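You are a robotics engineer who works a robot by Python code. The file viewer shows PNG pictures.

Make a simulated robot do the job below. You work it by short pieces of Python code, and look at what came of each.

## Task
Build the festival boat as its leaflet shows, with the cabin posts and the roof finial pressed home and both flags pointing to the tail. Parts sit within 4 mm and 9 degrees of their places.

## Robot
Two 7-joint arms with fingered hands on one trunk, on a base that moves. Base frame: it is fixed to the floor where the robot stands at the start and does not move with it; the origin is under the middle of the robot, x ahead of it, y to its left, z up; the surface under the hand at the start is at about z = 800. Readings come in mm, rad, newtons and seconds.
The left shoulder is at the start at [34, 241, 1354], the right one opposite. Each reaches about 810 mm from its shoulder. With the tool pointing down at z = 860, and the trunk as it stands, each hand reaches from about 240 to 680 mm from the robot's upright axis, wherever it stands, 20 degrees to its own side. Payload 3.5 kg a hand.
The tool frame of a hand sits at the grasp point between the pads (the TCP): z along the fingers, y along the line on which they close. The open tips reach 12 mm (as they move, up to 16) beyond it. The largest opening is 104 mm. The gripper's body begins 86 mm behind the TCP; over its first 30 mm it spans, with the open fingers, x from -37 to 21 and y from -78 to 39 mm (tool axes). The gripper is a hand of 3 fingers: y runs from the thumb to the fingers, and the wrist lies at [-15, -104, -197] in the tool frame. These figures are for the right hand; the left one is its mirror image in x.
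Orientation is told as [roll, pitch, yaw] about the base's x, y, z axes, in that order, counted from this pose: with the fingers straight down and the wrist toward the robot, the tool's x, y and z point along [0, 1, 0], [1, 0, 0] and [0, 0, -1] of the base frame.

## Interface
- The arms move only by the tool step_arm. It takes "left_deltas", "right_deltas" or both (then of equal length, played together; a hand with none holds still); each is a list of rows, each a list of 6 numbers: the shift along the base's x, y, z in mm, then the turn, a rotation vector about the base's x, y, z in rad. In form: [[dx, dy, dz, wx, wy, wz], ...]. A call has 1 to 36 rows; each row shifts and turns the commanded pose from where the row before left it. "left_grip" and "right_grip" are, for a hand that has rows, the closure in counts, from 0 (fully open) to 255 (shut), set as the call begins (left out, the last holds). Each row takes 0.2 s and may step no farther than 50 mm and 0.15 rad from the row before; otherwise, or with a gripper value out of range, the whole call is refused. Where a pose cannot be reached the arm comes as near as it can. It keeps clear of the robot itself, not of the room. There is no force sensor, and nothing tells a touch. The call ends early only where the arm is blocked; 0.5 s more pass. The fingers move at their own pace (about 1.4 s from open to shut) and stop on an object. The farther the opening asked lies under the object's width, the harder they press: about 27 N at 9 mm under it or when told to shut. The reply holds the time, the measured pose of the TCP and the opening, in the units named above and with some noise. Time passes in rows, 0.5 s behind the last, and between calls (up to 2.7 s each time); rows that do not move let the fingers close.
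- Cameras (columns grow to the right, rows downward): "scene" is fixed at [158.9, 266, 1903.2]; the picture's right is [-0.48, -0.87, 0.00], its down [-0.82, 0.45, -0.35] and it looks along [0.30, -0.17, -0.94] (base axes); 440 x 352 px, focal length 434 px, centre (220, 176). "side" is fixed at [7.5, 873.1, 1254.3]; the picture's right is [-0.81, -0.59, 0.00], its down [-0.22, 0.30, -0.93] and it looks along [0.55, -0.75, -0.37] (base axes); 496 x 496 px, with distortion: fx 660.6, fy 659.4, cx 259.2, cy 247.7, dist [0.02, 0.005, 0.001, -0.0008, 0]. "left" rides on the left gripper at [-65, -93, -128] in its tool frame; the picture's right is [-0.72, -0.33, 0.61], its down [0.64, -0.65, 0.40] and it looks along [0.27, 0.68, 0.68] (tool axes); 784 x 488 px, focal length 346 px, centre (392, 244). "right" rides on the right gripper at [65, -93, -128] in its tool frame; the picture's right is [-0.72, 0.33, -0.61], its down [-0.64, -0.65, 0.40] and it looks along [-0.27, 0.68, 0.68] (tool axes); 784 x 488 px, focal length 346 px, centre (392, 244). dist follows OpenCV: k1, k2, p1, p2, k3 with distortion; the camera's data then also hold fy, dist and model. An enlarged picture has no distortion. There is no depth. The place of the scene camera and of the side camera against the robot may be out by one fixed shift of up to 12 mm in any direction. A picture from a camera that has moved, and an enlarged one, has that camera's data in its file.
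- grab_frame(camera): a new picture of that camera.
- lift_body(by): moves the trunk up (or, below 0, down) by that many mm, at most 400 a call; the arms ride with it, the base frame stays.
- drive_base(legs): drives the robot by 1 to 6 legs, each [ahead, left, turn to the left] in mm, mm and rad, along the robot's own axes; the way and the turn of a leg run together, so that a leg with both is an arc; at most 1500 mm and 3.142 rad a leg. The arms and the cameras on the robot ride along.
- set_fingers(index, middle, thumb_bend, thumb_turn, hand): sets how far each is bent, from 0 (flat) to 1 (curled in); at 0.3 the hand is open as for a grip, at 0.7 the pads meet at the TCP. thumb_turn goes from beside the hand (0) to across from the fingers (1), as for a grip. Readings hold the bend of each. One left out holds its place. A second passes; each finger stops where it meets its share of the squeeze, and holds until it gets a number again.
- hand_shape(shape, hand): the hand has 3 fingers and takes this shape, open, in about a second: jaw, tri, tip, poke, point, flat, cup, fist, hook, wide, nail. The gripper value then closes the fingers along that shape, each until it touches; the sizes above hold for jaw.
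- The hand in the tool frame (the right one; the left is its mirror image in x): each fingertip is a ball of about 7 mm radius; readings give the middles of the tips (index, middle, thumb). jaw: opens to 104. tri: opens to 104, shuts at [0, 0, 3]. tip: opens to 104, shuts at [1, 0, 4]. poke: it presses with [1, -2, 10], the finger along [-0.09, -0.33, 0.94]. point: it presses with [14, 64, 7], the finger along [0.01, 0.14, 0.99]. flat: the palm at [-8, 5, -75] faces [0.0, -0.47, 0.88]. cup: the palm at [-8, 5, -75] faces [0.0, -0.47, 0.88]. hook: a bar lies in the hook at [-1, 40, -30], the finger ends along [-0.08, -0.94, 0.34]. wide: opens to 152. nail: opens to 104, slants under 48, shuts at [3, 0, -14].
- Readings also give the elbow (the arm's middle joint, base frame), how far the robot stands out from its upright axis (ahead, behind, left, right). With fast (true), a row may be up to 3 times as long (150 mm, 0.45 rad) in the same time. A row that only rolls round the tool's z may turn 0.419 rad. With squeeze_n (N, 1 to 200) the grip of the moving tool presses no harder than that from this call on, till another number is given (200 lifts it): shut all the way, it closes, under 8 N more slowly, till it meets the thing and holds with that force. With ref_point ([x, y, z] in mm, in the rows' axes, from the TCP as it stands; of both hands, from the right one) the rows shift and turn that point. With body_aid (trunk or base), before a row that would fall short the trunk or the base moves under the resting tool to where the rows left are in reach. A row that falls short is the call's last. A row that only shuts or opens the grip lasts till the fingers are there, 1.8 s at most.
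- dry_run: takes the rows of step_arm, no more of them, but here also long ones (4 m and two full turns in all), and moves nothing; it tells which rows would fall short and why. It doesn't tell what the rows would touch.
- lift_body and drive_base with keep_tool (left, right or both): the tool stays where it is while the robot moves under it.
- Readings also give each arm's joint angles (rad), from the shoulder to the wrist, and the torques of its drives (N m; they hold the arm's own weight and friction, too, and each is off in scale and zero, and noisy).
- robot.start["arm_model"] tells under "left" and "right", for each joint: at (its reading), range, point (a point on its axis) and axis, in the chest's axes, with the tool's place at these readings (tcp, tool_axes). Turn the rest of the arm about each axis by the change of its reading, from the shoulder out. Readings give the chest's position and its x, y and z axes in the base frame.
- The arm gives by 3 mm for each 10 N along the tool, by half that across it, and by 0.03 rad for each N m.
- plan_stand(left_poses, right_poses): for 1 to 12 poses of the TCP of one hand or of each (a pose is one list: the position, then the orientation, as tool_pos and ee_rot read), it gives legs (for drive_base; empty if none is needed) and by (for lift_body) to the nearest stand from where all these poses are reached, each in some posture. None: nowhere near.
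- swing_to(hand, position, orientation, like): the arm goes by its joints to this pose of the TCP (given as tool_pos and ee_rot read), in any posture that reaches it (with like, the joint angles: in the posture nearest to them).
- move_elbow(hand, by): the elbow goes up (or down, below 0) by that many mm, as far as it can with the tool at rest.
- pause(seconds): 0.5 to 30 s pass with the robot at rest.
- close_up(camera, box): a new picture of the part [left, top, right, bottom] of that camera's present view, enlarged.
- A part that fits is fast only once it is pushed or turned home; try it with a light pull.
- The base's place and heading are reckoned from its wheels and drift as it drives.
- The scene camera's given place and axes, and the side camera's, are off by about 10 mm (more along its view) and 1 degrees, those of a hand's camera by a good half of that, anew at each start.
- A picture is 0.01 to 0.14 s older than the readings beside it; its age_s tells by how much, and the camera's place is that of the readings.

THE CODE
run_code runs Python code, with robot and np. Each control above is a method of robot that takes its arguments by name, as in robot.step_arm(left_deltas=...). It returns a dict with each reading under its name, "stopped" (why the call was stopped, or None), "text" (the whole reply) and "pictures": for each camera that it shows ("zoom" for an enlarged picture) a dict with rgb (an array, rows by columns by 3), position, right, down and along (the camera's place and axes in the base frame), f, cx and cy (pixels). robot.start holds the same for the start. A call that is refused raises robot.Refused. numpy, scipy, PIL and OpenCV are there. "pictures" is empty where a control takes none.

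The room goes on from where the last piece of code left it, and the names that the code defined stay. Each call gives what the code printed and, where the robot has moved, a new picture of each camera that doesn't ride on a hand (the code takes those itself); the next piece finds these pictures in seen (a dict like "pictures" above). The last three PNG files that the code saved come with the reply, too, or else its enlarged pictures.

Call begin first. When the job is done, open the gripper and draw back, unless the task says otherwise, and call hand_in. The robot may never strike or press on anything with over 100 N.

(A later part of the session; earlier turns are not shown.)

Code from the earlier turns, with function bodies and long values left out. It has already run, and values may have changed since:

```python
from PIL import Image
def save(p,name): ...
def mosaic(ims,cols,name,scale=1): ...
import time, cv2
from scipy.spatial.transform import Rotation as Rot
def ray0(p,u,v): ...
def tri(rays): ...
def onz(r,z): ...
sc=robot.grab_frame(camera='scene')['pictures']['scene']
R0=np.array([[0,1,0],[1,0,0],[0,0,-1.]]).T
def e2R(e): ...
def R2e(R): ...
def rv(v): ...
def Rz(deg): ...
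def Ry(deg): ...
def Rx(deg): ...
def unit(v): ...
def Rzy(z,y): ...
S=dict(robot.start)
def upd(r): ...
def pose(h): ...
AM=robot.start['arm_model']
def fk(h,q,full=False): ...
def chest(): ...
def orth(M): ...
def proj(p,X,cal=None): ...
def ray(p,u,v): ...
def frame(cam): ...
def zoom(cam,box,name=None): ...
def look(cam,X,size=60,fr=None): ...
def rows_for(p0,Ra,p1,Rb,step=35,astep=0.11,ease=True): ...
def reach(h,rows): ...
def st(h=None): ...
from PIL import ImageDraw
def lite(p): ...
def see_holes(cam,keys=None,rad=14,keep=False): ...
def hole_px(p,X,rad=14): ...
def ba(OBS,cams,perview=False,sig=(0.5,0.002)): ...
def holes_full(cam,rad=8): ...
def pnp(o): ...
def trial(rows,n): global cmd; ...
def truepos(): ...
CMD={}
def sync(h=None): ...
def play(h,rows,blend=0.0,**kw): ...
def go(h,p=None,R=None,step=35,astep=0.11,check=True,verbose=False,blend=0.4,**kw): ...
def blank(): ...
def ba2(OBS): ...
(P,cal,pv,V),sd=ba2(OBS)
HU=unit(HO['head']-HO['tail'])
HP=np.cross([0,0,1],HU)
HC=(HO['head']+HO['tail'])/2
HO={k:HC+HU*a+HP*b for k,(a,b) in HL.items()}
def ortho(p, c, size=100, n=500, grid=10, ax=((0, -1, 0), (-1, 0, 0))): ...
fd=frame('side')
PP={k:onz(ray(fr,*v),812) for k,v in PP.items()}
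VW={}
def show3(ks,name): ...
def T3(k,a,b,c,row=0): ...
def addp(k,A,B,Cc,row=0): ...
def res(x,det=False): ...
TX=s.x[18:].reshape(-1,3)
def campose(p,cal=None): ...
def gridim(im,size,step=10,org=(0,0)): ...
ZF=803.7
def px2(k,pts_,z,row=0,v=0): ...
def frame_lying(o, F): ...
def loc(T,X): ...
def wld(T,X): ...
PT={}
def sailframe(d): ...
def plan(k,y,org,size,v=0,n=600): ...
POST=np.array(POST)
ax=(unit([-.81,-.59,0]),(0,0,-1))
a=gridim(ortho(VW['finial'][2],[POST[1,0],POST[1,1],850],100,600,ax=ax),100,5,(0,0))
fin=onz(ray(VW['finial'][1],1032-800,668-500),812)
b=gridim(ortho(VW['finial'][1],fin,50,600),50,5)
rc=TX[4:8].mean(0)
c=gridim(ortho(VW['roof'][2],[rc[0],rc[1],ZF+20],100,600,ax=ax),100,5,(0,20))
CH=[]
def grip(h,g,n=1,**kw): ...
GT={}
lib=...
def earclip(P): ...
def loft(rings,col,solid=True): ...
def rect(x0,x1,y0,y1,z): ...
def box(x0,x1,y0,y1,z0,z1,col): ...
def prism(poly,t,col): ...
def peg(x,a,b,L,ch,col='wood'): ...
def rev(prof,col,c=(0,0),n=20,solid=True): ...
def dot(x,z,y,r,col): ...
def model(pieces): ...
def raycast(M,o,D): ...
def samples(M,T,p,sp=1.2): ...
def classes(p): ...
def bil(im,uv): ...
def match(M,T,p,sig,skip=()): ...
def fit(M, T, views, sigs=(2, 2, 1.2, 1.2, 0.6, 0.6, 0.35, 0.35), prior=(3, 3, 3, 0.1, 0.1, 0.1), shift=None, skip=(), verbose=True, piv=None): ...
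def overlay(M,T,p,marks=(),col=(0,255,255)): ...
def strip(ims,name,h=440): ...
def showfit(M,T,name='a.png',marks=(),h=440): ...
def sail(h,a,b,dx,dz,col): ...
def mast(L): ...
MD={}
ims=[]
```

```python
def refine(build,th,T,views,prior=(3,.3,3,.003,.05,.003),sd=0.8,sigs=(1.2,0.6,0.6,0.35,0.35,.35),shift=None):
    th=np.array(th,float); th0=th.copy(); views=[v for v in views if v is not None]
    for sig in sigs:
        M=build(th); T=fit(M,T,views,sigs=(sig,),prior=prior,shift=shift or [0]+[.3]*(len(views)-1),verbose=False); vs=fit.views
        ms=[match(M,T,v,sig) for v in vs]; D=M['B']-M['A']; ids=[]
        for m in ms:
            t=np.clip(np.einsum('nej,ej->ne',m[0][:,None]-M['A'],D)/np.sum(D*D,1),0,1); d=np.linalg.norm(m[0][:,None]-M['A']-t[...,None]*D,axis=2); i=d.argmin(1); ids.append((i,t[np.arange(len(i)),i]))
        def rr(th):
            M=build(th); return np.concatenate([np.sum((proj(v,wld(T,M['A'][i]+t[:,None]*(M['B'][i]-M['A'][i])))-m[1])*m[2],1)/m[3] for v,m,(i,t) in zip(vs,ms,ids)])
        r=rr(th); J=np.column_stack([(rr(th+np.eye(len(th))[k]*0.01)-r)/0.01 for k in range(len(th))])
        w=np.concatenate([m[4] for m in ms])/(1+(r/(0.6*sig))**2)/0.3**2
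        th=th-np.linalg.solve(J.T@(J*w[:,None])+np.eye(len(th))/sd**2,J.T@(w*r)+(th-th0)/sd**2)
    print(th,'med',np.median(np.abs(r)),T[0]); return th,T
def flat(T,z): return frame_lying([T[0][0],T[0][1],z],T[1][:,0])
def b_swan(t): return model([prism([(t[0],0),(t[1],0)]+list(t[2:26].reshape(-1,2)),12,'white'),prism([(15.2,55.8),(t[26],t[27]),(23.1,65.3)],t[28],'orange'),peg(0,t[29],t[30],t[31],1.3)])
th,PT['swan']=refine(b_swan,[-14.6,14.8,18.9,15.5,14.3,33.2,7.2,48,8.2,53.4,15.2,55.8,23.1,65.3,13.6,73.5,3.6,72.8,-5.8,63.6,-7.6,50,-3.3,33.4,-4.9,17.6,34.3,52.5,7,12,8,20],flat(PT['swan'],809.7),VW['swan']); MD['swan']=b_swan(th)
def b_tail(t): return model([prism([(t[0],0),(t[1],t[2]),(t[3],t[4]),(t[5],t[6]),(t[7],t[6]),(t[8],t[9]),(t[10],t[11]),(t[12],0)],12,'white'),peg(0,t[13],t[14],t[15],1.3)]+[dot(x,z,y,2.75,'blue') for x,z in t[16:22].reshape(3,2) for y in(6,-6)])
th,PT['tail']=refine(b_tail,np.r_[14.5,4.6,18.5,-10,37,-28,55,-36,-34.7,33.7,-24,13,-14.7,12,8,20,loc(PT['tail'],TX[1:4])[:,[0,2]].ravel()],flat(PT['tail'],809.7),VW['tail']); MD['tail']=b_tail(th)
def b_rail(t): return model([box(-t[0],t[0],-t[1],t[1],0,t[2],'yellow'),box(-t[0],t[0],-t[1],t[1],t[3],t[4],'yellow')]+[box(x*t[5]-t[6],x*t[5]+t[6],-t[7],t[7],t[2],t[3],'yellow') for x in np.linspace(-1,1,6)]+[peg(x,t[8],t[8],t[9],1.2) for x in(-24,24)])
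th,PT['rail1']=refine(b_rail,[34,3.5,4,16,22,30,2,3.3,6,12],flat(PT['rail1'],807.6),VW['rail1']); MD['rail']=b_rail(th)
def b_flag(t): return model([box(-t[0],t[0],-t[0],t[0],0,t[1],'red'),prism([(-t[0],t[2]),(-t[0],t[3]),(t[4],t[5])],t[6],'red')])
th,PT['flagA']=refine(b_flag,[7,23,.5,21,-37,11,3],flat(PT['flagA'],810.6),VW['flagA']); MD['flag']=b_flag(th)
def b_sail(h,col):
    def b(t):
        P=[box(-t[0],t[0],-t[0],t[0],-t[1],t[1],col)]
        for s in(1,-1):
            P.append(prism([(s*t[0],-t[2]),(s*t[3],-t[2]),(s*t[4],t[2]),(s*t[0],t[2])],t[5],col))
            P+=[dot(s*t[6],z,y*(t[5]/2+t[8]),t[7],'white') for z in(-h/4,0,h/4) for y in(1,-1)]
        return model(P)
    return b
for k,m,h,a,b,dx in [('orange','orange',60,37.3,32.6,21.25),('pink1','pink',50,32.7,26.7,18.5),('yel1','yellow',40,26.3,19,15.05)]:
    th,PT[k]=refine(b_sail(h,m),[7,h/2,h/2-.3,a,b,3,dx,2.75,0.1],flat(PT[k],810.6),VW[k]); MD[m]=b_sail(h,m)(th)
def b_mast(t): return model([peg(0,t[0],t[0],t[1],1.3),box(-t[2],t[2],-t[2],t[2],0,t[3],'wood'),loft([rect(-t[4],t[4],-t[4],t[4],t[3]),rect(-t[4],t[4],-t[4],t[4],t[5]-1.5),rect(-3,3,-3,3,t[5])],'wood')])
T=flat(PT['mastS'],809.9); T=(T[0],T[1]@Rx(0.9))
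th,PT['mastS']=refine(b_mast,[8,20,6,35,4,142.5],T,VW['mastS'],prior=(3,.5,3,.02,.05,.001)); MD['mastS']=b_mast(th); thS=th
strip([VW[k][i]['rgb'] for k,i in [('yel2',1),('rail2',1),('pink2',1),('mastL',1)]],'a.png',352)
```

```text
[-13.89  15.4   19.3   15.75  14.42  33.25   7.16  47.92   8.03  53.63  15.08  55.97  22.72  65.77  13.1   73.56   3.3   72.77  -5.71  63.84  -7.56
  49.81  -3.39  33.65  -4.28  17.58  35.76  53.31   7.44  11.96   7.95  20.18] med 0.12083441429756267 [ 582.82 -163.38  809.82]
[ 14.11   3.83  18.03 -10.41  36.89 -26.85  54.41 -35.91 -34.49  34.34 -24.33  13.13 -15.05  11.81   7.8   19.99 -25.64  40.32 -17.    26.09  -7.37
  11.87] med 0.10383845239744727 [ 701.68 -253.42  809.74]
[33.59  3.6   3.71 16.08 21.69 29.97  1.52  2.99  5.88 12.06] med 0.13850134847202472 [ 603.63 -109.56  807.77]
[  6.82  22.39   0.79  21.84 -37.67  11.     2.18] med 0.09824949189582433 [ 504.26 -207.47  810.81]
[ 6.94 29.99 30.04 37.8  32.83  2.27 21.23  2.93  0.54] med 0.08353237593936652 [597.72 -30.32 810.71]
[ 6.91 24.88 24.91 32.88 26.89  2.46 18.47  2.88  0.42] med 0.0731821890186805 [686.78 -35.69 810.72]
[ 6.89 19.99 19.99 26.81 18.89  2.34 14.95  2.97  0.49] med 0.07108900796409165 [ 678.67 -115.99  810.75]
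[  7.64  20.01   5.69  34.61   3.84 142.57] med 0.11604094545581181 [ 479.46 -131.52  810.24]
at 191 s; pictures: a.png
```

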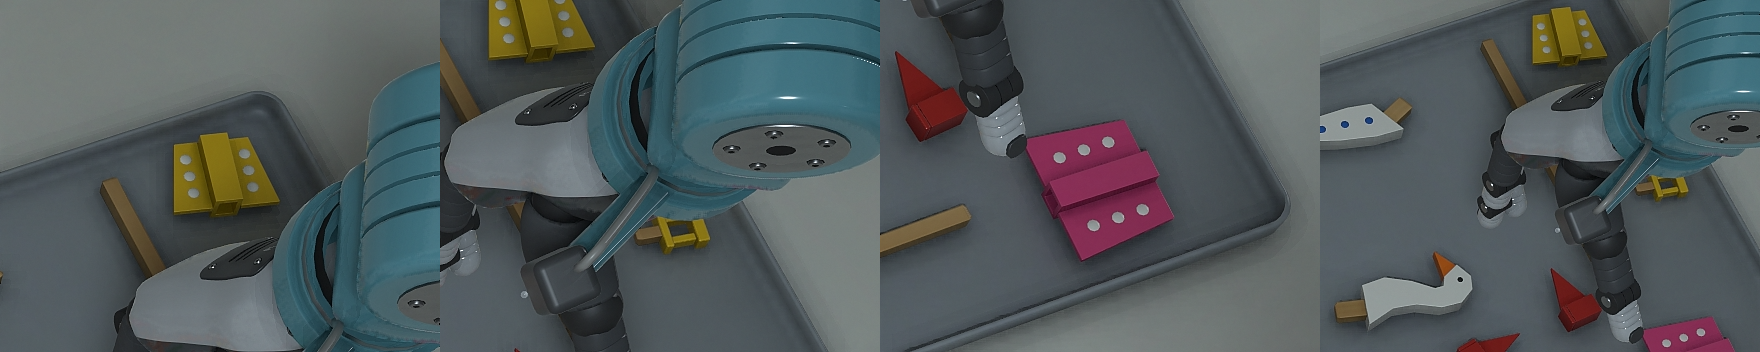

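```python
CHZ=np.array([1155.5,1205.5,1254.5,1304.7,1354,1373,1500]); CHX=[61.8,46.2,32.8,21.8,13.9,11.5,3]; CHP=[.172,.128,.0912,.062,.0396,.0326,.005]
def chest_at(z,base=(0,0,0)):
    if z<1155: x=61.8+(1155-z)*0.36; p=.172+(1155-z)*0.00105
    else: x=np.interp(z,CHZ,CHX); p=np.interp(z,CHZ,CHP)
    B=rv([0,0,base[2]]); return B@np.array([x,0,z])+[base[0],base[1],0],B@rv([0,p,0])
_A={h:(np.array(AM[h]['point']),np.array([unit(a) for a in AM[h]['axis']]),np.array(AM[h]['at']),np.array(AM[h]['tcp']),orth(np.array(AM[h]['tool_axes']).T),np.array(AM[h]['range'])) for h in AM}
def _rot(a,t):
    K=np.array([[0,-a[2],a[1]],[a[2],0,-a[0]],[-a[1],a[0],0]]); return np.eye(3)+np.sin(t)*K+(1-np.cos(t))*K@K
def fk2(h,q):
    Pt,Ax,at,tcp,TA,rg=_A[h]; R=np.eye(3); t=np.zeros(3); ps=np.zeros((7,3)); As=np.zeros((7,3))
    for i in range(7):
        ps[i]=R@Pt[i]+t; As[i]=R@Ax[i]; Ri=_rot(As[i],q[i]-at[i]); R=Ri@R; t=Ri@(t-ps[i])+ps[i]
    return R@tcp+t,R@TA,ps,As
def ik1(h,p,R,q,it=45):
    rg=_A[h][5]; mid=rg.mean(1); half=(rg[:,1]-rg[:,0])/2; q=np.array(q,float)
    for k in range(it):
        P,Rt,ps,As=fk2(h,q); e=np.r_[(p-P)/300,cv2.Rodrigues(R@Rt.T)[0].ravel()]
        J=np.r_[np.cross(As,P-ps).T/300,As.T]; Ji=J.T@np.linalg.inv(J@J.T+1e-3*np.eye(6))
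        g=-((q-mid)/half)**5*0.25 if k<it-8 else np.zeros(7)
        dq=Ji@e+(np.eye(7)-Ji@J)@g; dq*=min(1,0.5/max(1e-9,np.abs(dq).max())); q=np.clip(q+dq,rg[:,0],rg[:,1])
    P,Rt,ps,As=fk2(h,q); err=np.linalg.norm(P-p)+300*np.linalg.norm(cv2.Rodrigues(R@Rt.T)[0])
    return q,err,np.minimum(q-rg[:,0],rg[:,1]-q).min(),ps
SEED=[[0.5,0.4,-0.3,1.8,0.2,-1.3,0.3],[0.8,1.0,-1.0,1.5,1.0,-1.0,0.5],[0.3,0.5,0.2,1.6,-1.2,-0.6,1.0],[0.3,0.5,0,1.6,1.2,0.6,-1.0],[0.3,0.5,0,1.6,-1.2,0.6,-1.0],[0.3,0.5,0,1.6,1.2,-0.6,1.5]]
def ik(h,p,R,ch=None,seeds=SEED,all_=False):
    c,C=ch or chest(); out=[]
    for s in seeds:
        q,err,m,ps=ik1(h,C.T@(np.array(p,float)-c),C.T@R,s)
        if err<3: out.append((round(float(m),2),q,C@ps[3]+c,C@ps[5]+c))
    out.sort(key=lambda o:-o[0])
    return out if all_ else (out[0] if out else None)
def Tm(A,B): return A[0]+A[1]@B[0],A[1]@B[1]
def Ti(A): return -A[1].T@A[0],A[1].T
RH=np.column_stack([HU,HP,[0,0,1]])
# grasps: tool pose in the part's frame
bd=unit([-0.58,0,0.81]); GA={'tail':(np.array([-9.5,3.0,15.5]),Rzy([0,-1,0],np.cross(bd,[0,-1,0])*-1))}
print(GA['tail'][1]); Tp=Tm(PT['tail'],GA['tail']); print(Tp[0],R2e(Tp[1]))
for z in [1354,1300,1250,1200,1150,1100]:
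    ch=chest_at(z); f_=lambda o:None if o is None else (o[0],o[1][3].round(2),int(o[2][2]))
    print(z,'tailpick',f_(ik('right',*Tp,ch)),'post1',f_(ik('right',[740,-35,865],Rz(15)@R0,ch)),'fin',f_(ik('right',[762,-123,815],Rz(10)@R0,ch)),'tailins',f_(ik('left',HO['tail']+[0,20,45],Rz(7)@R0,ch)),'headins',f_(ik('left',HO['head']+[0,0,65],Rz(7)@R0,ch)),'horiz',f_(ik('left',HO['m1']+[0,0,100],Rzy(HP,-HU),ch)),f_(ik('left',HO['m1']+[0,0,240],Rzy(HP,-HU),ch)))
```

```text
[[-0.58 -0.81  0.  ]
 [ 0.    0.   -1.  ]
 [ 0.81 -0.58  0.  ]]
[ 706.5  -235.88  812.69] [-0.    0.   -0.34]
1354 tailpick None post1 None fin None tailins (1.2, np.float64(1.24), 1226) headins (0.84, np.float64(1.6), 1153) horiz (0.53, np.float64(1.27), 1052) (0.53, np.float64(1.86), 1052)
1300 tailpick None post1 None fin None tailins (1.07, np.float64(1.44), 1106) headins (0.71, np.float64(1.78), 1125) horiz (0.54, np.float64(1.57), 997) (0.46, np.float64(2.06), 997)
1250 tailpick None post1 None fin None tailins (0.92, np.float64(1.6), 1074) headins (0.59, np.float64(1.92), 1106) horiz (0.54, np.float64(1.8), 947) (0.29, np.float64(2.22), 945)
1200 tailpick (0.62, np.float64(0.65), 1068) post1 None fin None tailins (0.79, np.float64(1.72), 1054) headins (0.46, np.float64(2.05), 1096) horiz (0.49, np.float64(2.02), 898) (0.14, np.float64(2.37), 895)
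1150 tailpick (0.77, np.float64(0.99), 1024) post1 None fin None tailins (0.69, np.float64(1.83), 1038) headins (0.36, np.float64(2.15), 1094) horiz (0.3, np.float64(2.22), 846) (0.01, np.float64(2.5), 849)
1100 tailpick (0.7, np.float64(1.21), 993) post1 (0.4, np.float64(0.66), 1048) fin (0.49, np.float64(0.56), 1025) tailins (0.61, np.float64(1.9), 1009) headins (0.28, np.float64(2.23), 1063) horiz (0.11, np.float64(2.4), 794) None
at 191 s; pictures: none, as the robot has not moved
```

```python
go('right',[380,-30,1050],Rz(20)@R0)
p=zoom('scene',[195,25,405,193]); 
tiles=[zoom('scene',b) for b in [[195,60,300,144],[195,110,300,194],[290,30,395,114],[295,85,400,169]]]
def ortho_multi(ps,c,size,n):
    out=np.zeros((n,n,3),np.uint8)
    for p in ps:
        im=ortho(p,c,size,n); m=ortho({**p,'rgb':np.full_like(p['rgb'],255)},c,size,n)[...,0]>254; out[m]=im[m]
    return out
im=ortho_multi([p]+tiles,[600,-200,812],520,1040)
I=Image.fromarray(im); d=ImageDraw.Draw(I,'RGBA')
for X in range(350,860,50): v=520-(X-600)*2; d.line([0,v,1040,v],fill=(0,255,255,60)); d.text((2,v),str(X))
for Y in range(-450,60,50): u=520-(Y+200)*2; d.line([u,0,u,1040],fill=(0,255,255,60)); d.text((u+2,2),str(Y))
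I.save('a.png')
fs=frame('scene')
for k in ['yel2','rail2','pink2','mastL','flagB']:
    sz={'mastL':200}.get(k,90); VW[k]=[look('scene',PP[k],sz,fs),look('side',PP[k],sz,fd)]
```

```text
right err [0.8 3.4 1.1] [-0.07  0.03  0.17] deg
at 193 s; pictures: scene, side, a.png
```

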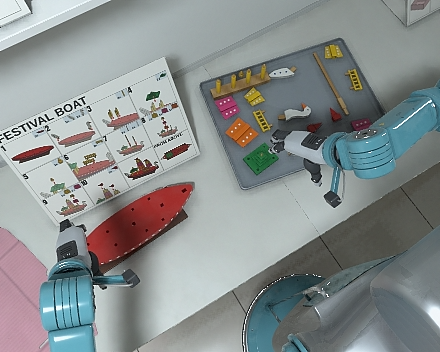

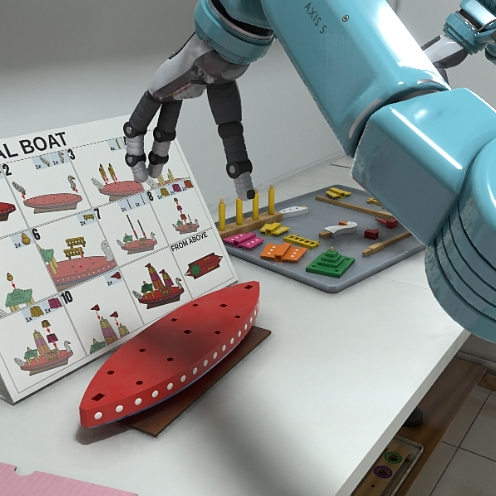

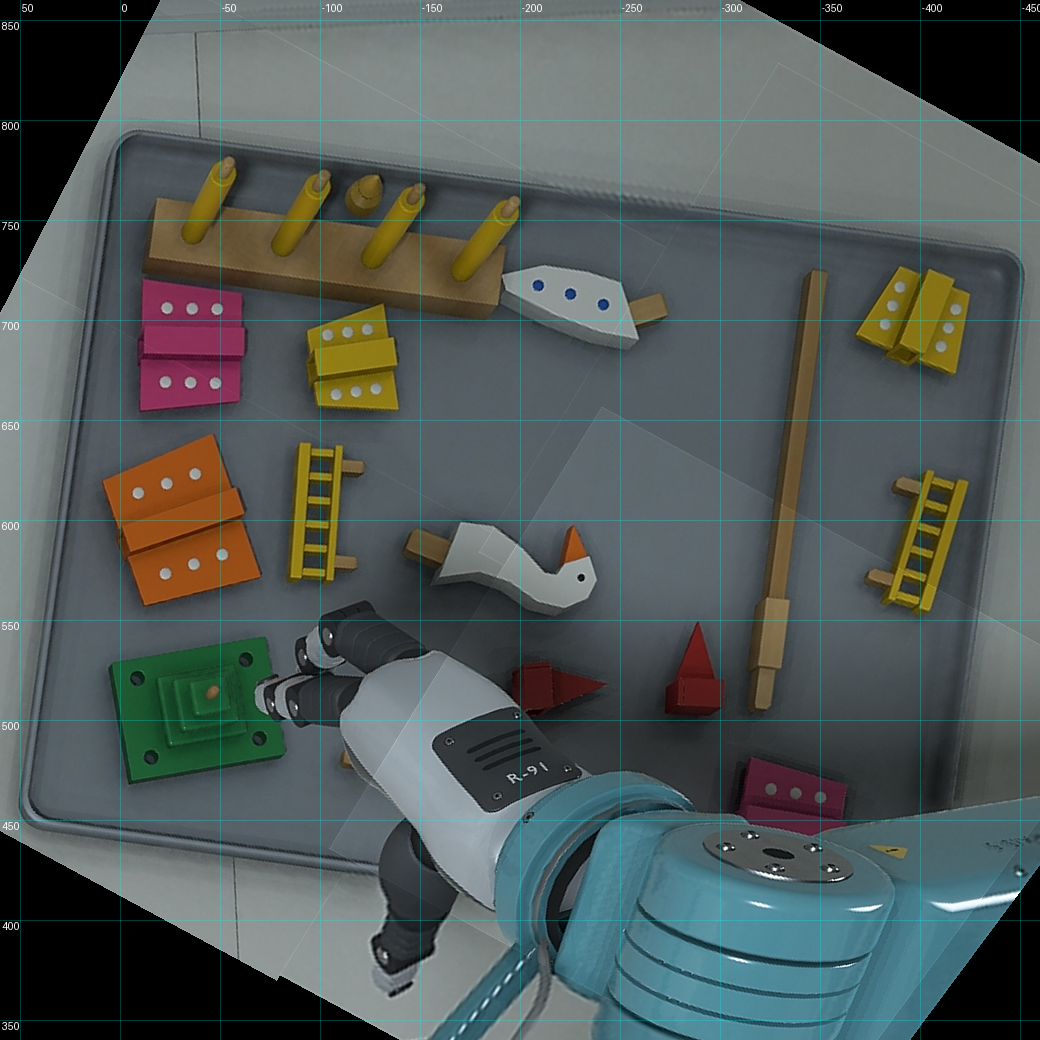

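```python
def trunk(z,keep='both'):
    by=z-S['chest position'][2]
    if abs(by)>3:
        r=upd(robot.lift_body(by=float(by),keep_tool=keep) if keep else robot.lift_body(by=float(by))); sync()
def opening(h,w,n=1,**kw): return grip(h,np.clip(255*(1-w/104.),0,255),n,**kw)
def shape(h,s): upd(robot.hand_shape(shape=s,hand=h))
def tips(h): return wld(pose(h),np.array(S[h+'_fingertips']))
def drawtips(im,p,hands=('left','right')):
    for h in hands:
        for X in tips(h):
            o,C=campose(p); d=(X-o)@C[:,2]
            if d>20:
                u,v=proj(p,X)
                if abs(u)<5000 and abs(v)<5000: cv2.circle(im,(int(u),int(v)),int(7.3*p['f']/d),(255,0,255),1)
    return im
def views(X,cams,size=90):
    out=[]
    for c in cams:
        fr=fs if c=='scene' else fd if c=='side' else None
        out.append(look(c,X,size,fr))
    return out
def showfit(M,T,name='a.png',marks=(),h=440,vs=None): strip([drawtips(overlay(M,T,v,marks),v) for v in (vs or fit.views) if v is not None],name,h)
shape('right','tri'); opening('right',44)
go('right',[520,-200,980],Rz(-10)@R0)
trunk(1160); st()
bd=unit([-0.52,0,0.85]); GA={'tail':(np.array([-11.2,6.3,17.1]),Rzy([0,-1,0],np.cross(bd,[0,-1,0])*-1))}
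Tp=Tm(flat(PT['tail'],809.7),GA['tail'])
go('right',Tp[0]+[-30,0,110],Tp[1]); go('right',Tp[0]+[0,0,45],Tp[1]); st()
V=views(wld(PT['tail'],[-10,0,18]),['right','scene','side'],100)
T=fit(MD['tail'],flat(PT['tail'],809.7),V,prior=(.5,.3,.5,.003,.02,.003),shift=[1.5,.3,.3]); showfit(MD['tail'],T)
```

```text
left [399.4, 420.6, 1080.4] [0.002, 0.004, 0.0] w 101.2 q [0.283, 1.293, 0.56, 2.201, 1.384, -1.724, 0.471] elb [111.2, 534.6, 1092.1]
right [520.1, -199.4, 979.7] [0.0, -0.001, -0.175] w 44.0 q [1.321, 0.763, -0.998, 2.098, 0.789, -1.773, 1.203] elb [299.5, -433.5, 1076.3]
chest [60.1, -1.2, 1161.1] [0.9861, 0.0, -0.1662] base [0.1, -1.6, 0.001]
left [399.4, 420.5, 1080.2] [0.002, 0.004, 0.0] w 101.2 q [0.286, 1.299, 0.562, 2.199, 1.391, -1.726, 0.473] elb [110.6, 534.1, 1093.9]
right [708.1, -234.1, 861.7] [0.001, 0.004, -0.267] w 44.0 q [1.335, 0.414, -1.091, 1.038, 0.623, -1.187, 0.866] elb [350.8, -337.2, 1056.6]
chest [59.1, 0.2, 1159.2] [0.9857, 0.0, -0.1683] base [0.1, -1.6, 0.001]
fit: d [-0.04  0.09  0.03] [-0.01  0.24  0.01] shift [-0.24  0.2  -0.08 -0.18  0.07  0.05] [(236, 0.11), (238, 0.12), (242, 0.27)] sd [0.21 0.22 0.27 0.14 0.15 0.15]
at 203 s; pictures: scene, side, a.png
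```

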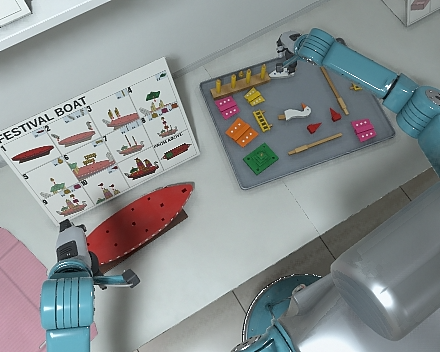

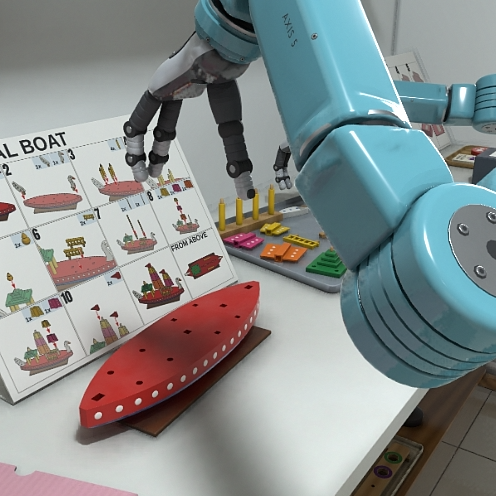

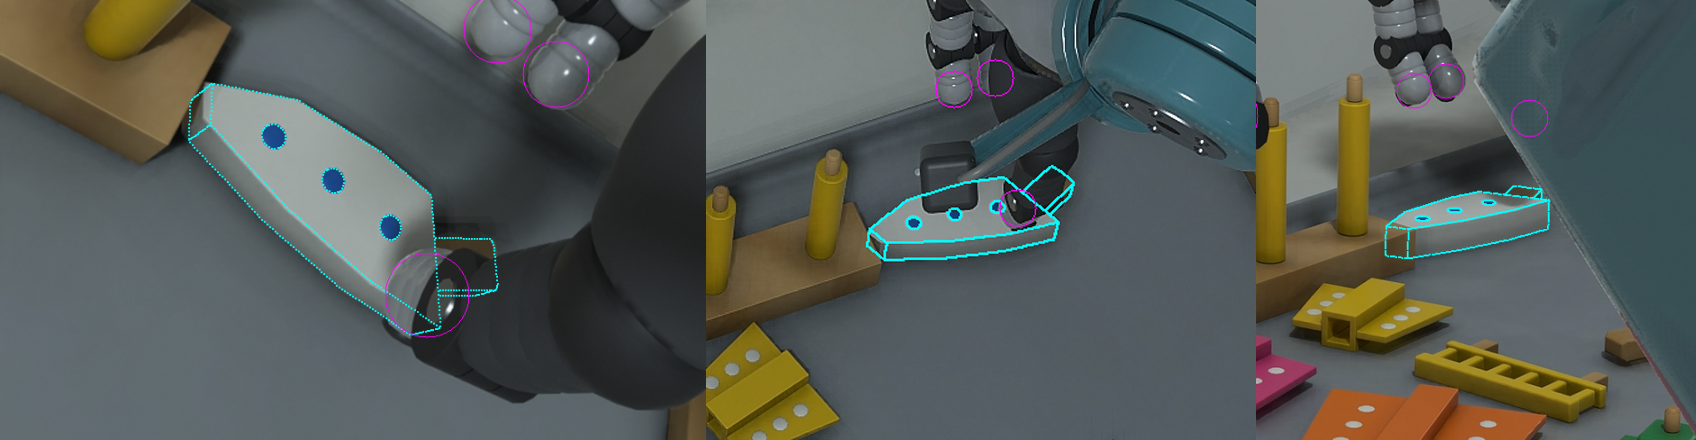

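```python
def fine(h,p,R=None,tol=1.0,n=3,step=12):
    p=np.array(p,float); R=CMD[h][1] if R is None else R
    go(h,p,R,step=step,blend=0.5,check=False)
    for i in range(n):
        q,Q=pose(h); a=Rot.from_matrix(Q@R.T).magnitude()
        if np.linalg.norm(q-p)<tol and a<0.012: break
        CMD[h][0]=CMD[h][0]+0.5*(q-CMD[h][0]); go(h,p,R,blend=0.3,check=False)
def rel(h,d,w=(0,0,0),n=1,**kw): return play(h,[np.r_[np.array(d,float),np.array(w,float)]/n]*n,**kw)
def close(h,N=12):
    grip(h,255,1,squeeze_n=N); play(h,[[0]*6]*2); print(h,'closed',S[h+'_gripper_width'],S[h+'_fingertips'])
fine('right',Tp[0]+[0,0,12],Tp[1]); fine('right',Tp[0],Tp[1]); print(pose('right')[0]-Tp[0])
V1=views(Tp[0],['right','side'],80)
close('right',12)
HOLD={}
HOLD['right']=Tm(Ti(pose('right')),flat(PT['tail'],809.7))
rel('right',[0,-3,15],n=3); rel('right',[-10,-5,40],n=3); print(S['right_gripper_width'])
V=views(pose('right')[0],['right','side'],100)
T=fit(MD['tail'],Tm(pose('right'),HOLD['right']),V,shift=[0,.7]); HOLD['right']=Tm(Ti(pose('right')),T); showfit(MD['tail'],T)
strip([v['rgb'] for v in V1],'b.png',350)
```

```text
[-0.08  0.18 -0.8 ]
right closed 3.9 [[8.7, 8.5, 4.3], [-8.2, 3.4, 3.9], [-0.4, -12.9, 3.1]]
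0.0
fit: d [-4.1   0.78 -0.12] [ 1.96  1.73 -1.64] shift [-0.   -0.   -0.02 -0.05] [(40, 0.16), (36, 0.21)] sd [0.7  0.98 1.35 1.34 1.85 1.81]
at 212 s; pictures: scene, side, a.png, b.png
```

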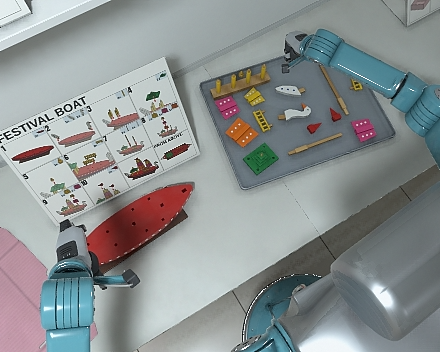

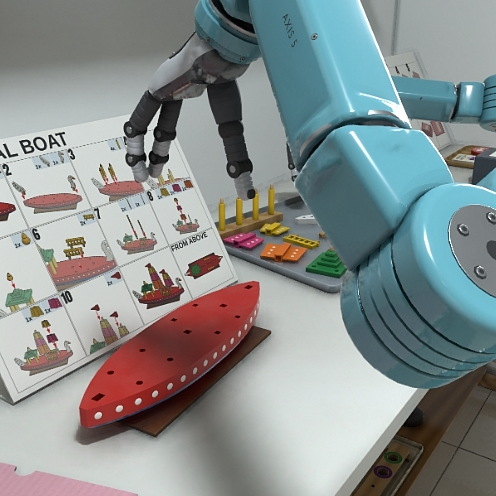

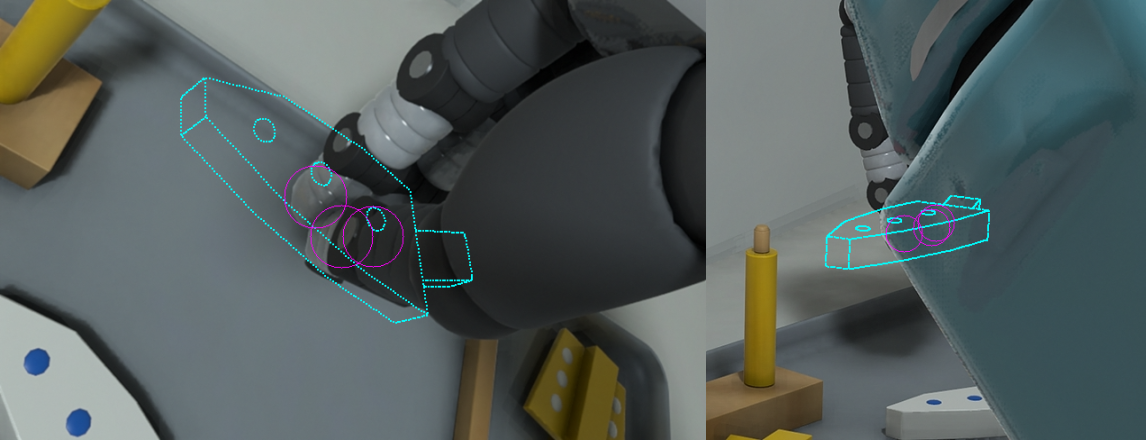

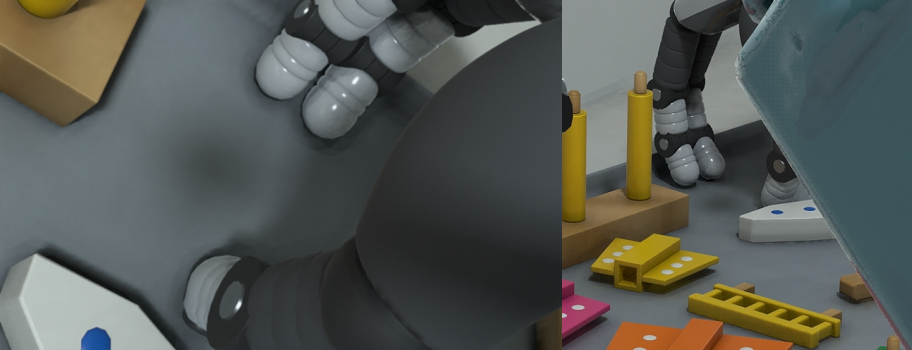

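```python
st(); print(CMD['right'][0])
go('right',[600,-330,960],Rz(-10)@R0); opening('right',44)
V=views([690,-190,812],['right','scene'],200)
strip([v['rgb'] for v in V],'a.png',488)
for k,m in [('yel1','yellow'),('swan','swan')]:
    T=fit(MD[m],PT[k],views(PT[k][0],['scene'],80),prior=(3,.1,3,.003,.05,.003))
```

```text
left [399.3, 420.4, 1080.1] [0.0, 0.004, 0.0] w 101.2 q [0.288, 1.299, 0.562, 2.199, 1.393, -1.726, 0.473] elb [110.6, 534.1, 1093.9]
right [696.1, -243.1, 871.5] [-0.004, -0.001, -0.267] w 0.0 q [1.33, 0.478, -1.098, 1.152, 0.632, -1.232, 0.895] elb [341.9, -359.3, 1056.8]
chest [59.2, 0.2, 1158.8] [0.9857, 0.0, -0.1685] base [0.1, -1.6, 0.001]
[ 697.66 -241.82  870.76]
right err [-2.7 -1.9  0.4] [0.29 0.01 0.14] deg
fit: d [-0.23 -0.    0.06] [-0.02  0.04 -0.03] shift  [(409, 0.09)] sd [0.08 0.1  0.08 0.16 0.22 0.16]
fit: d [ 0.09 -0.   -0.14] [-0.05  0.1   0.07] shift  [(418, 0.14)] sd [0.08 0.1  0.08 0.15 0.14 0.17]
at 215 s; pictures: scene, side, a.png
```

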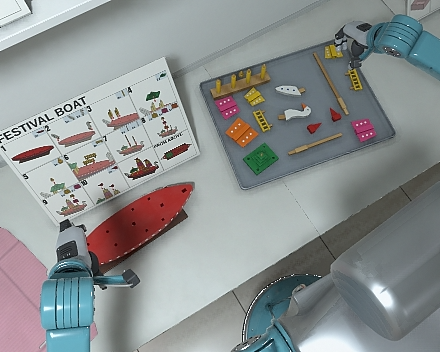

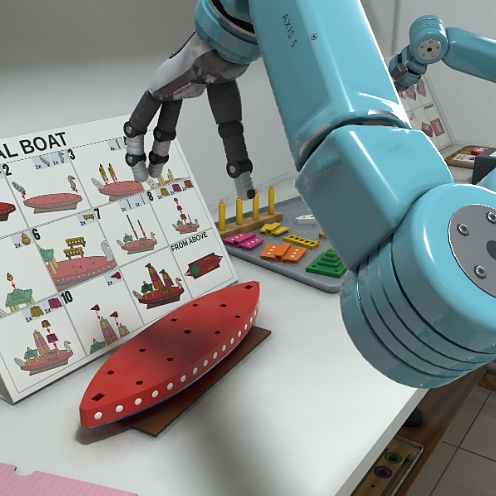

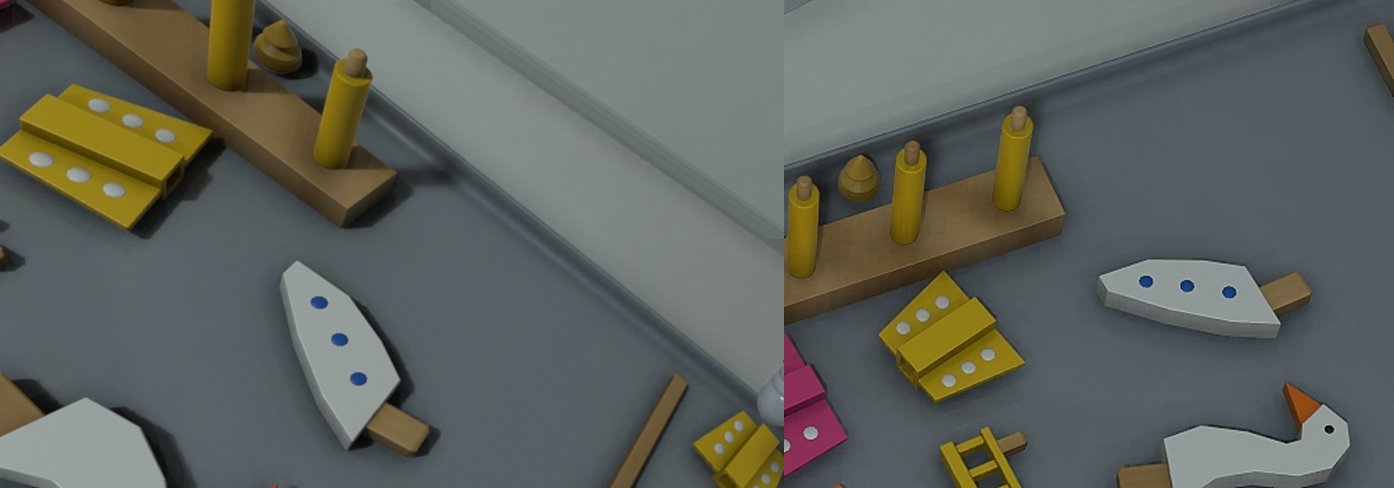

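```python
def kabsch2(Lc,W,z):
    # lying part: local (x,z) points -> world xy points
    Lc=np.array(Lc,float); W=np.array(W,float)[:,:2]; a=Lc[:,0]-1j*Lc[:,1]; b=W[:,0]+1j*W[:,1]
    r=np.sum((b-b.mean())*np.conj(a-a.mean())); r/=abs(r); o=b.mean()-r*a.mean()
    return frame_lying([o.real,o.imag,z],[r.real,r.imag])
W_=[onz(ray(V[0],*uv),815.7) for uv in [(319,302),(339,339),(358,379)]]
T=kabsch2([(-25.6,40.3),(-17,26.1),(-7.4,11.9)],W_,809.7)
FLAT=(3,.2,3,.002,.08,.002)
PT['tail']=flat(fit(MD['tail'],T,V,prior=FLAT,shift=[1,0]),809.7); print(PT['tail'][0],PT['tail'][1][:,2])
Tp=Tm(PT['tail'],GA['tail']); print(Tp[0],R2e(Tp[1]))
go('right',Tp[0]+[0,0,70],Tp[1]); ims=[]
for dz in [45,25,13,6,0]:
    fine('right',Tp[0]+[0,0,dz],Tp[1]); v=look('right',wld(PT['tail'],[-10,0,18]),90)
    T=fit(MD['tail'],PT['tail'],[v],prior=FLAT); print(dz,pose('right')[0]-Tp[0]); ims.append(drawtips(overlay(MD['tail'],PT['tail'],v),v))
    if np.linalg.norm(T[0]-PT['tail'][0])>2.5: break
strip(ims[-3:],'a.png',360)
```

```text
fit: d [-0.96  0.1  -0.16] [-0.02  0.3  -0.01] shift [-0.68  0.96 -0.   -0.  ] [(337, 0.34), (320, 0.12)] sd [0.12 0.19 0.12 0.11 0.13 0.11]
[ 633.66 -238.14  809.7 ] [ 0.08  1.   -0.  ]
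[ 646.15 -221.96  816.  ] [ 0.    0.   -0.63]
fit: d [ 1.3   0.05 -0.34] [ 0.    0.15 -0.01] shift  [(235, 0.1)] sd [0.1  0.19 0.16 0.11 0.21 0.11]
45 [ 1.15  0.46 44.9 ]
fit: d [ 0.51  0.03 -0.77] [ 0.    0.24 -0.01] shift  [(211, 0.08)] sd [0.1  0.19 0.16 0.11 0.22 0.11]
25 [ 0.65  0.26 24.9 ]
fit: d [ 0.09  0.09 -0.69] [0.01 0.18 0.  ] shift  [(208, 0.12)] sd [0.11 0.19 0.18 0.11 0.23 0.11]
13 [ 1.05  1.16 11.3 ]
fit: d [ 0.36  0.09 -0.55] [0.01 0.2  0.  ] shift  [(200, 0.12)] sd [0.11 0.19 0.18 0.11 0.25 0.11]
6 [-0.55  0.36  6.3 ]
fit: d [ 0.34  0.09 -1.34] [ 0.01  0.16 -0.  ] shift  [(190, 0.11)] sd [0.13 0.19 0.19 0.11 0.3  0.11]
0 [-0.65  0.46  0.4 ]
at 225 s; pictures: scene, side, a.png
```

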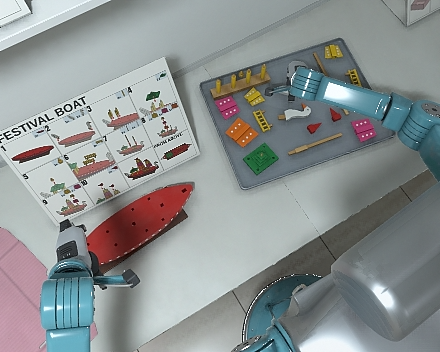

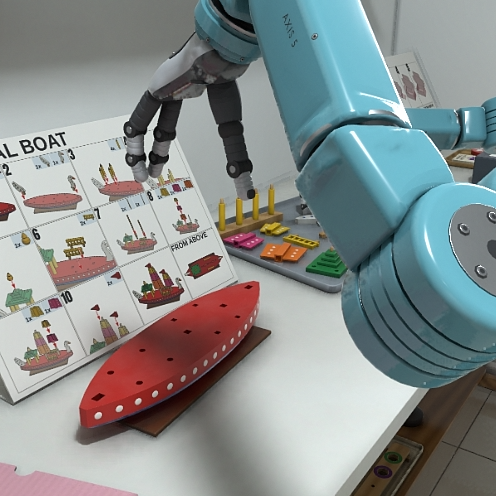

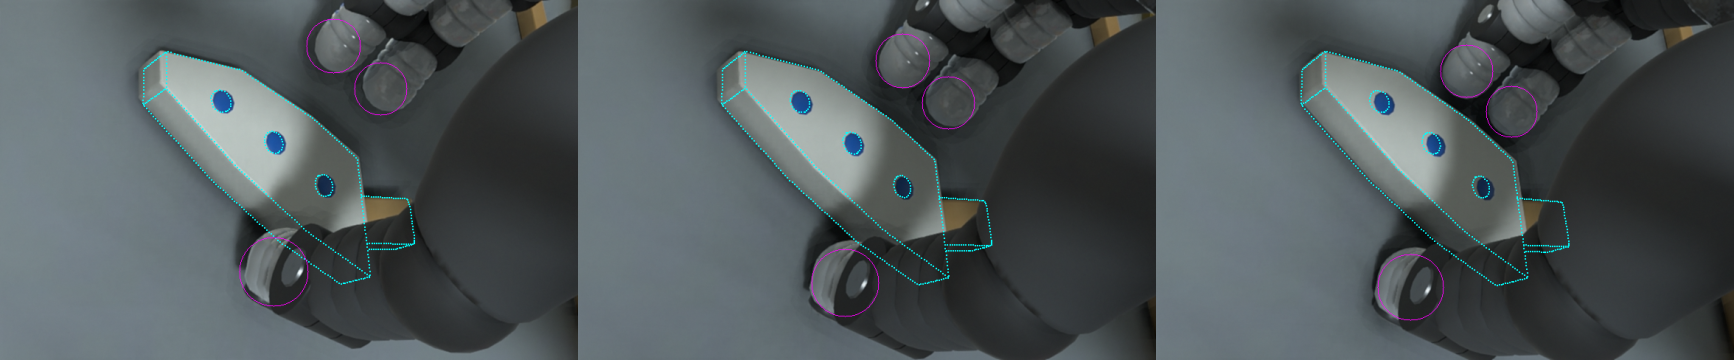

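```python
close('right',12)
HOLD['right']=Tm(Ti(pose('right')),T)
rel('right',[0,0,12],n=3); rel('right',[0,0,50],n=3); print(S['right_gripper_width'])
def inhand(h,m,cams,size=100,ctr=None,shift=None,**kw):
    T0=Tm(pose(h),HOLD[h]); c=wld(T0,MD[m]['A'].mean(0) if ctr is None else ctr)
    V=views(c,cams,size); sh=[(0 if cm==h else 0.8) for cm,v in zip(cams,V) if v is not None]
    T=fit(MD[m],T0,V,shift=shift or sh,**kw); HOLD[h]=Tm(Ti(pose(h)),T); return T
T=inhand('right','tail',['right','side']); showfit(MD['tail'],T); print(Ti(HOLD['right']))
```

```text
right closed 22.0 [[8.8, 19.0, 4.1], [-9.2, 16.9, 4.0], [0.1, -17.7, 3.5]]
21.3
fit: d [1.51 0.48 0.23] [ 1.79 -0.87 -0.27] shift [ 0.    0.   -0.96  0.32] [(164, 0.11), (30, 0.64)] sd [0.25 0.56 0.43 0.88 0.75 1.09]
(array([-12.38,   6.  ,  18.09]), array([[-0.51, -0.86,  0.01],
       [ 0.02, -0.02, -1.  ],
       [ 0.86, -0.51,  0.03]]))
at 229 s; pictures: scene, side, a.png
```

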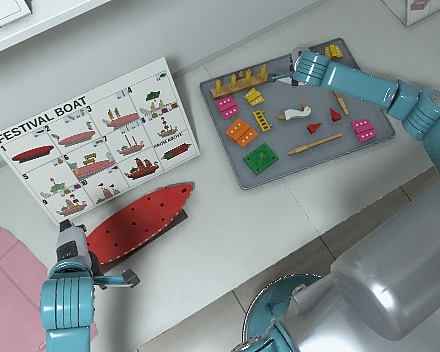

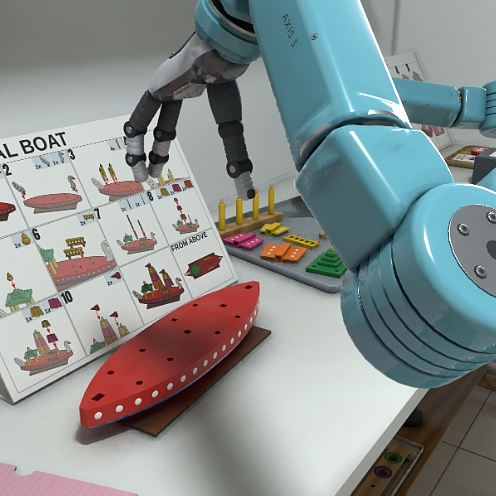

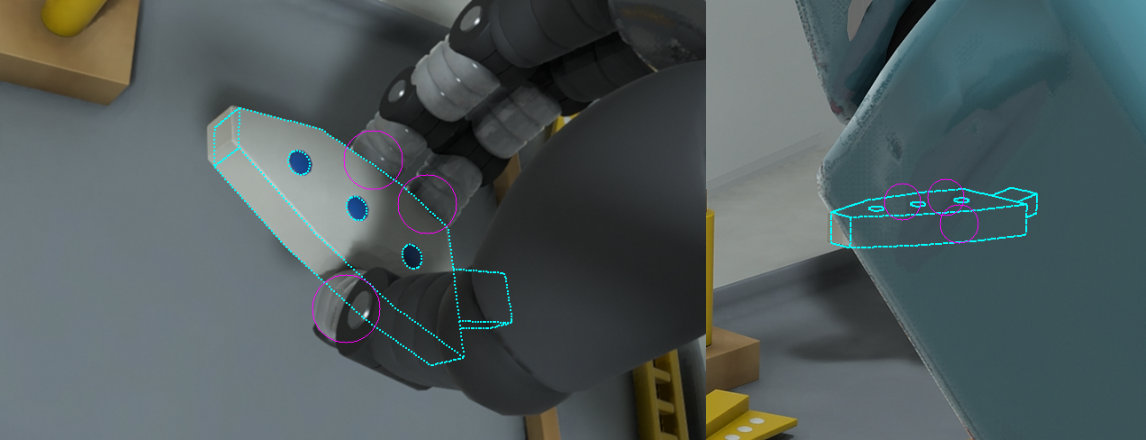

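```python
GB={'tail':(np.array([-21.5,0,38.5]),Rzy([0,0,-1],[0,1,0]))}
def search_ho(Ga,Gb,ha='right',hb='left',zs=(1250,),poss=([480,20,1000],[540,20,1000]),Rs=None,top=6):
    out=[]
    for z in zs:
        ch=chest_at(z)
        for pos in poss:
            for key,Ra in Rs.items():
                Ta=(np.array(pos,float),Ra); Tq=Tm(Ta,Ti(Ga)); Tb=Tm(Tq,Gb)
                a=ik(ha,*Ta,ch,SEED[:3]); 
                if a is None: continue
                b=ik(hb,*Tb,ch,SEED[:4])
                if b is None: continue
                out.append((min(a[0],b[0]),z,pos,key,a[0],b[0],a[2].round(),b[2].round(),a[1].round(2),b[1].round(2)))
    out.sort(key=lambda o:-o[0])
    for o in out[:top]: print(*o)
    return out
Rs={(r,y,p_):Rz(y)@Ry(p_)@Rx(r)@R0 for r in(30,45,60) for y in(-45,-30,-15,0,15) for p_ in(-30,0)}
t=time.time(); o=search_ho(Ti(HOLD['right']),GB['tail'],Rs=Rs); print(time.time()-t)
```

```text
0.8 1250 [540, 20, 1000] (30, 15, 0) 0.8 0.8 [ 304. -334. 1104.] [ 193.  407. 1036.] [ 1.09  0.4  -1.05  1.62  0.9  -1.04  0.96] [ 0.61  0.66 -0.97  1.71  0.53  0.28 -0.01]
0.79 1250 [540, 20, 1000] (60, 0, 0) 0.8 0.79 [ 240. -353. 1037.] [ 240.  397. 1067.] [ 0.75  0.45 -0.85  1.72  0.78 -0.66  1.24] [ 0.82  0.61 -0.83  1.73  1.57 -0.62 -1.14]
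0.77 1250 [540, 20, 1000] (30, 0, 0) 0.77 1.05 [ 301. -328. 1096.] [ 249.  415. 1095.] [ 1.07  0.38 -1.08  1.74  0.62 -1.18  1.35] [ 0.98  0.71 -1.37  1.46  0.43  0.64  0.35]
0.76 1250 [540, 20, 1000] (45, 0, 0) 0.76 0.89 [ 268. -344. 1061.] [ 269.  431. 1151.] [ 0.89  0.43 -0.93  1.76  0.66 -0.94  1.31] [ 1.25  0.77 -1.61  1.62  0.48  0.38  0.34]
0.73 1250 [540, 20, 1000] (45, 15, -30) 0.82 0.73 [ 238. -369. 1045.] [ 177.  397. 1020.] [ 0.77  0.52 -0.97  1.7   0.77 -0.31  0.74] [ 0.52  0.62 -0.86  1.78  0.02  0.19 -0.16]
0.71 1250 [540, 20, 1000] (60, 0, -30) 0.82 0.71 [ 200. -346. 1005.] [ 239.  436. 1109.] [ 0.57  0.43 -0.82  1.7   0.45 -0.19  1.03] [ 0.99  0.79 -1.35  1.81  0.47  0.14 -0.38]
11.27251935005188
at 229 s; pictures: none, as the robot has not moved
```

```python
sc['cam']='scene'; sd['cam']='side'; sd['f']=660.
LA=onz(ray(sc,172/3,678/3),803); LT=tri([ray(sc,495/3,171/3),ray(sd,163.5,108.5)])[0]; LB=onz(ray(sd,238,281),803); print(LA,LB,LT)
lu=unit(LA-LB); lv=LT-LB; lv=lv-lu*(lv@lu); LH=np.linalg.norm(lv); lv/=LH; LR=np.column_stack([lu,lv,np.cross(lu,lv)]); LW=np.linalg.norm(LA-LB)
def sdbox(X,c,R,h):
    q=np.abs((X-c)@R)-h; return np.linalg.norm(np.maximum(q,0),axis=-1)+np.minimum(q.max(-1),0)
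def sdcap(X,a,b,r):
    a=np.array(a,float);b=np.array(b,float); t=np.clip((X-a)@(b-a)/((b-a)@(b-a)),0,1); return np.linalg.norm(X-a-t[:,None]*(b-a),axis=1)-r
ENV={'table':lambda X:sdbox(X,np.array([650,0,700.]),np.eye(3),np.array([420,1500,103.])),'wall':lambda X:845-X[:,0],
 'leaflet':lambda X:sdbox(X,LB+lu*LW/2+lv*LH/2,LR,np.array([LW/2+5,LH/2+5,6])),
 'hull':lambda X:sdbox(X,HC-[0,0,25],RH,np.array([172,52,25.]))}
for i in range(4): ENV['post%d'%i]=(lambda X,P=POST[i].copy():sdcap(X,P-[0,0,60],P-[0,0,5],6))
def handsph(h,w=None):
    w=S[h+'_gripper_width'] if w is None else w; a=w/2+7.3; L=[]
    for x,k in((8.5,1),(-8.5,1.0)):
        L+=[(x,a,3.7,7.3),(x*1.3,a+11-0.06*w,-14,9),(x*1.6,20+0.42*w,-40,9.5),(x*1.8,28+0.1*w,-62,9.5),(x*1.8,28,-80,12)]
    L+=[(0,-a,3,7.3),(0,-a-12+0.03*w,-15,10),(0,-28-0.3*w,-45,11),(0,-35-0.15*w,-68,15),(0,-40,-90,17),(-5,10,-97,24),(-8,-20,-112,27),(-10,-52,-138,32),(-13,-75,-165,45),(-15,-104,-197,58),(65,-97,-133,27),(35,-90,-155,15)]
    L=np.array(L,float)
    if h=='left': L[:,0]*=-1
    return L[:,:3],L[:,3]
def clear(h,T,w=None,skip=(),body=False):
    C,r=handsph(h,w); X=wld(T,C)
    if body: k=C[:,2]<-30; X,r,C=X[k],r[k],C[k]
    o=[(round(float((f(X)-r).min()),1),k,tuple(C[(f(X)-r).argmin()].round().astype(int).tolist())) for k,f in ENV.items() if k not in skip]
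    return min(o)
def handgap(Tl,Tr,wl=None,wr=None):
    A,ra=handsph('left',wl); B,rb=handsph('right',wr); D=np.linalg.norm(wld(Tl,A)[:,None]-wld(Tr,B)[None],axis=2)-ra[:,None]-rb
    i,j=np.unravel_index(D.argmin(),D.shape); return round(float(D.min()),1),A[i].round().tolist(),B[j].round().tolist()
def pathclear(h,p,R,skip=()):
    p0,Ra=CMD[h]; w=Rot.from_matrix(R@Ra.T).as_rotvec(); o=[]; ot='left' if h=='right' else 'right'
    for t in np.linspace(0,1,25)[1:]:
        T=(p0+t*(np.array(p)-p0),rv(w*t)@Ra); o.append(clear(h,T,skip=skip))
        if 'hand' not in skip: o.append(((handgap(T,pose(ot)) if h=='left' else handgap(pose(ot),T))[0],'hand',()))
    return min(o)
def mv(h,p,R=None,m=12,skip=(),**kw):
    R=CMD[h][1] if R is None else R; c=pathclear(h,p,R,skip)
    if c[0]<m: raise RuntimeError('clearance %s'%(c,))
    return go(h,p,R,**kw)
shape('left','tri'); opening('left',28)
mv('right',[540,-120,980],Rx(15)@R0); trunk(1250)
Ta=(np.array([520,10,1000.]),Rx(40)@R0); mv('right',*Ta)
Tb=Tm(Tm(pose('right'),HOLD['right']),GB['tail']); print(Tb[0],R2e(Tb[1]),handgap(Tb,pose('right'),28))
mv('left',Tb[0]-60*Tb[1][:,2],Tb[1]); st()
T=inhand('right','tail',['right','left','scene','side']); showfit(MD['tail'],T,h=360)
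```

```text
Traceback (most recent call last):
  File "code37", line 2, in <module>
    sc['cam']='scene'; sd['cam']='side'; sd['f']=660.
                       ~~^^^^^^^
IndexError: only integers, slices (`:`), ellipsis (`...`), numpy.newaxis (`None`) and integer or boolean arrays are valid indices
at 229 s; pictures: none, as the robot has not moved
```

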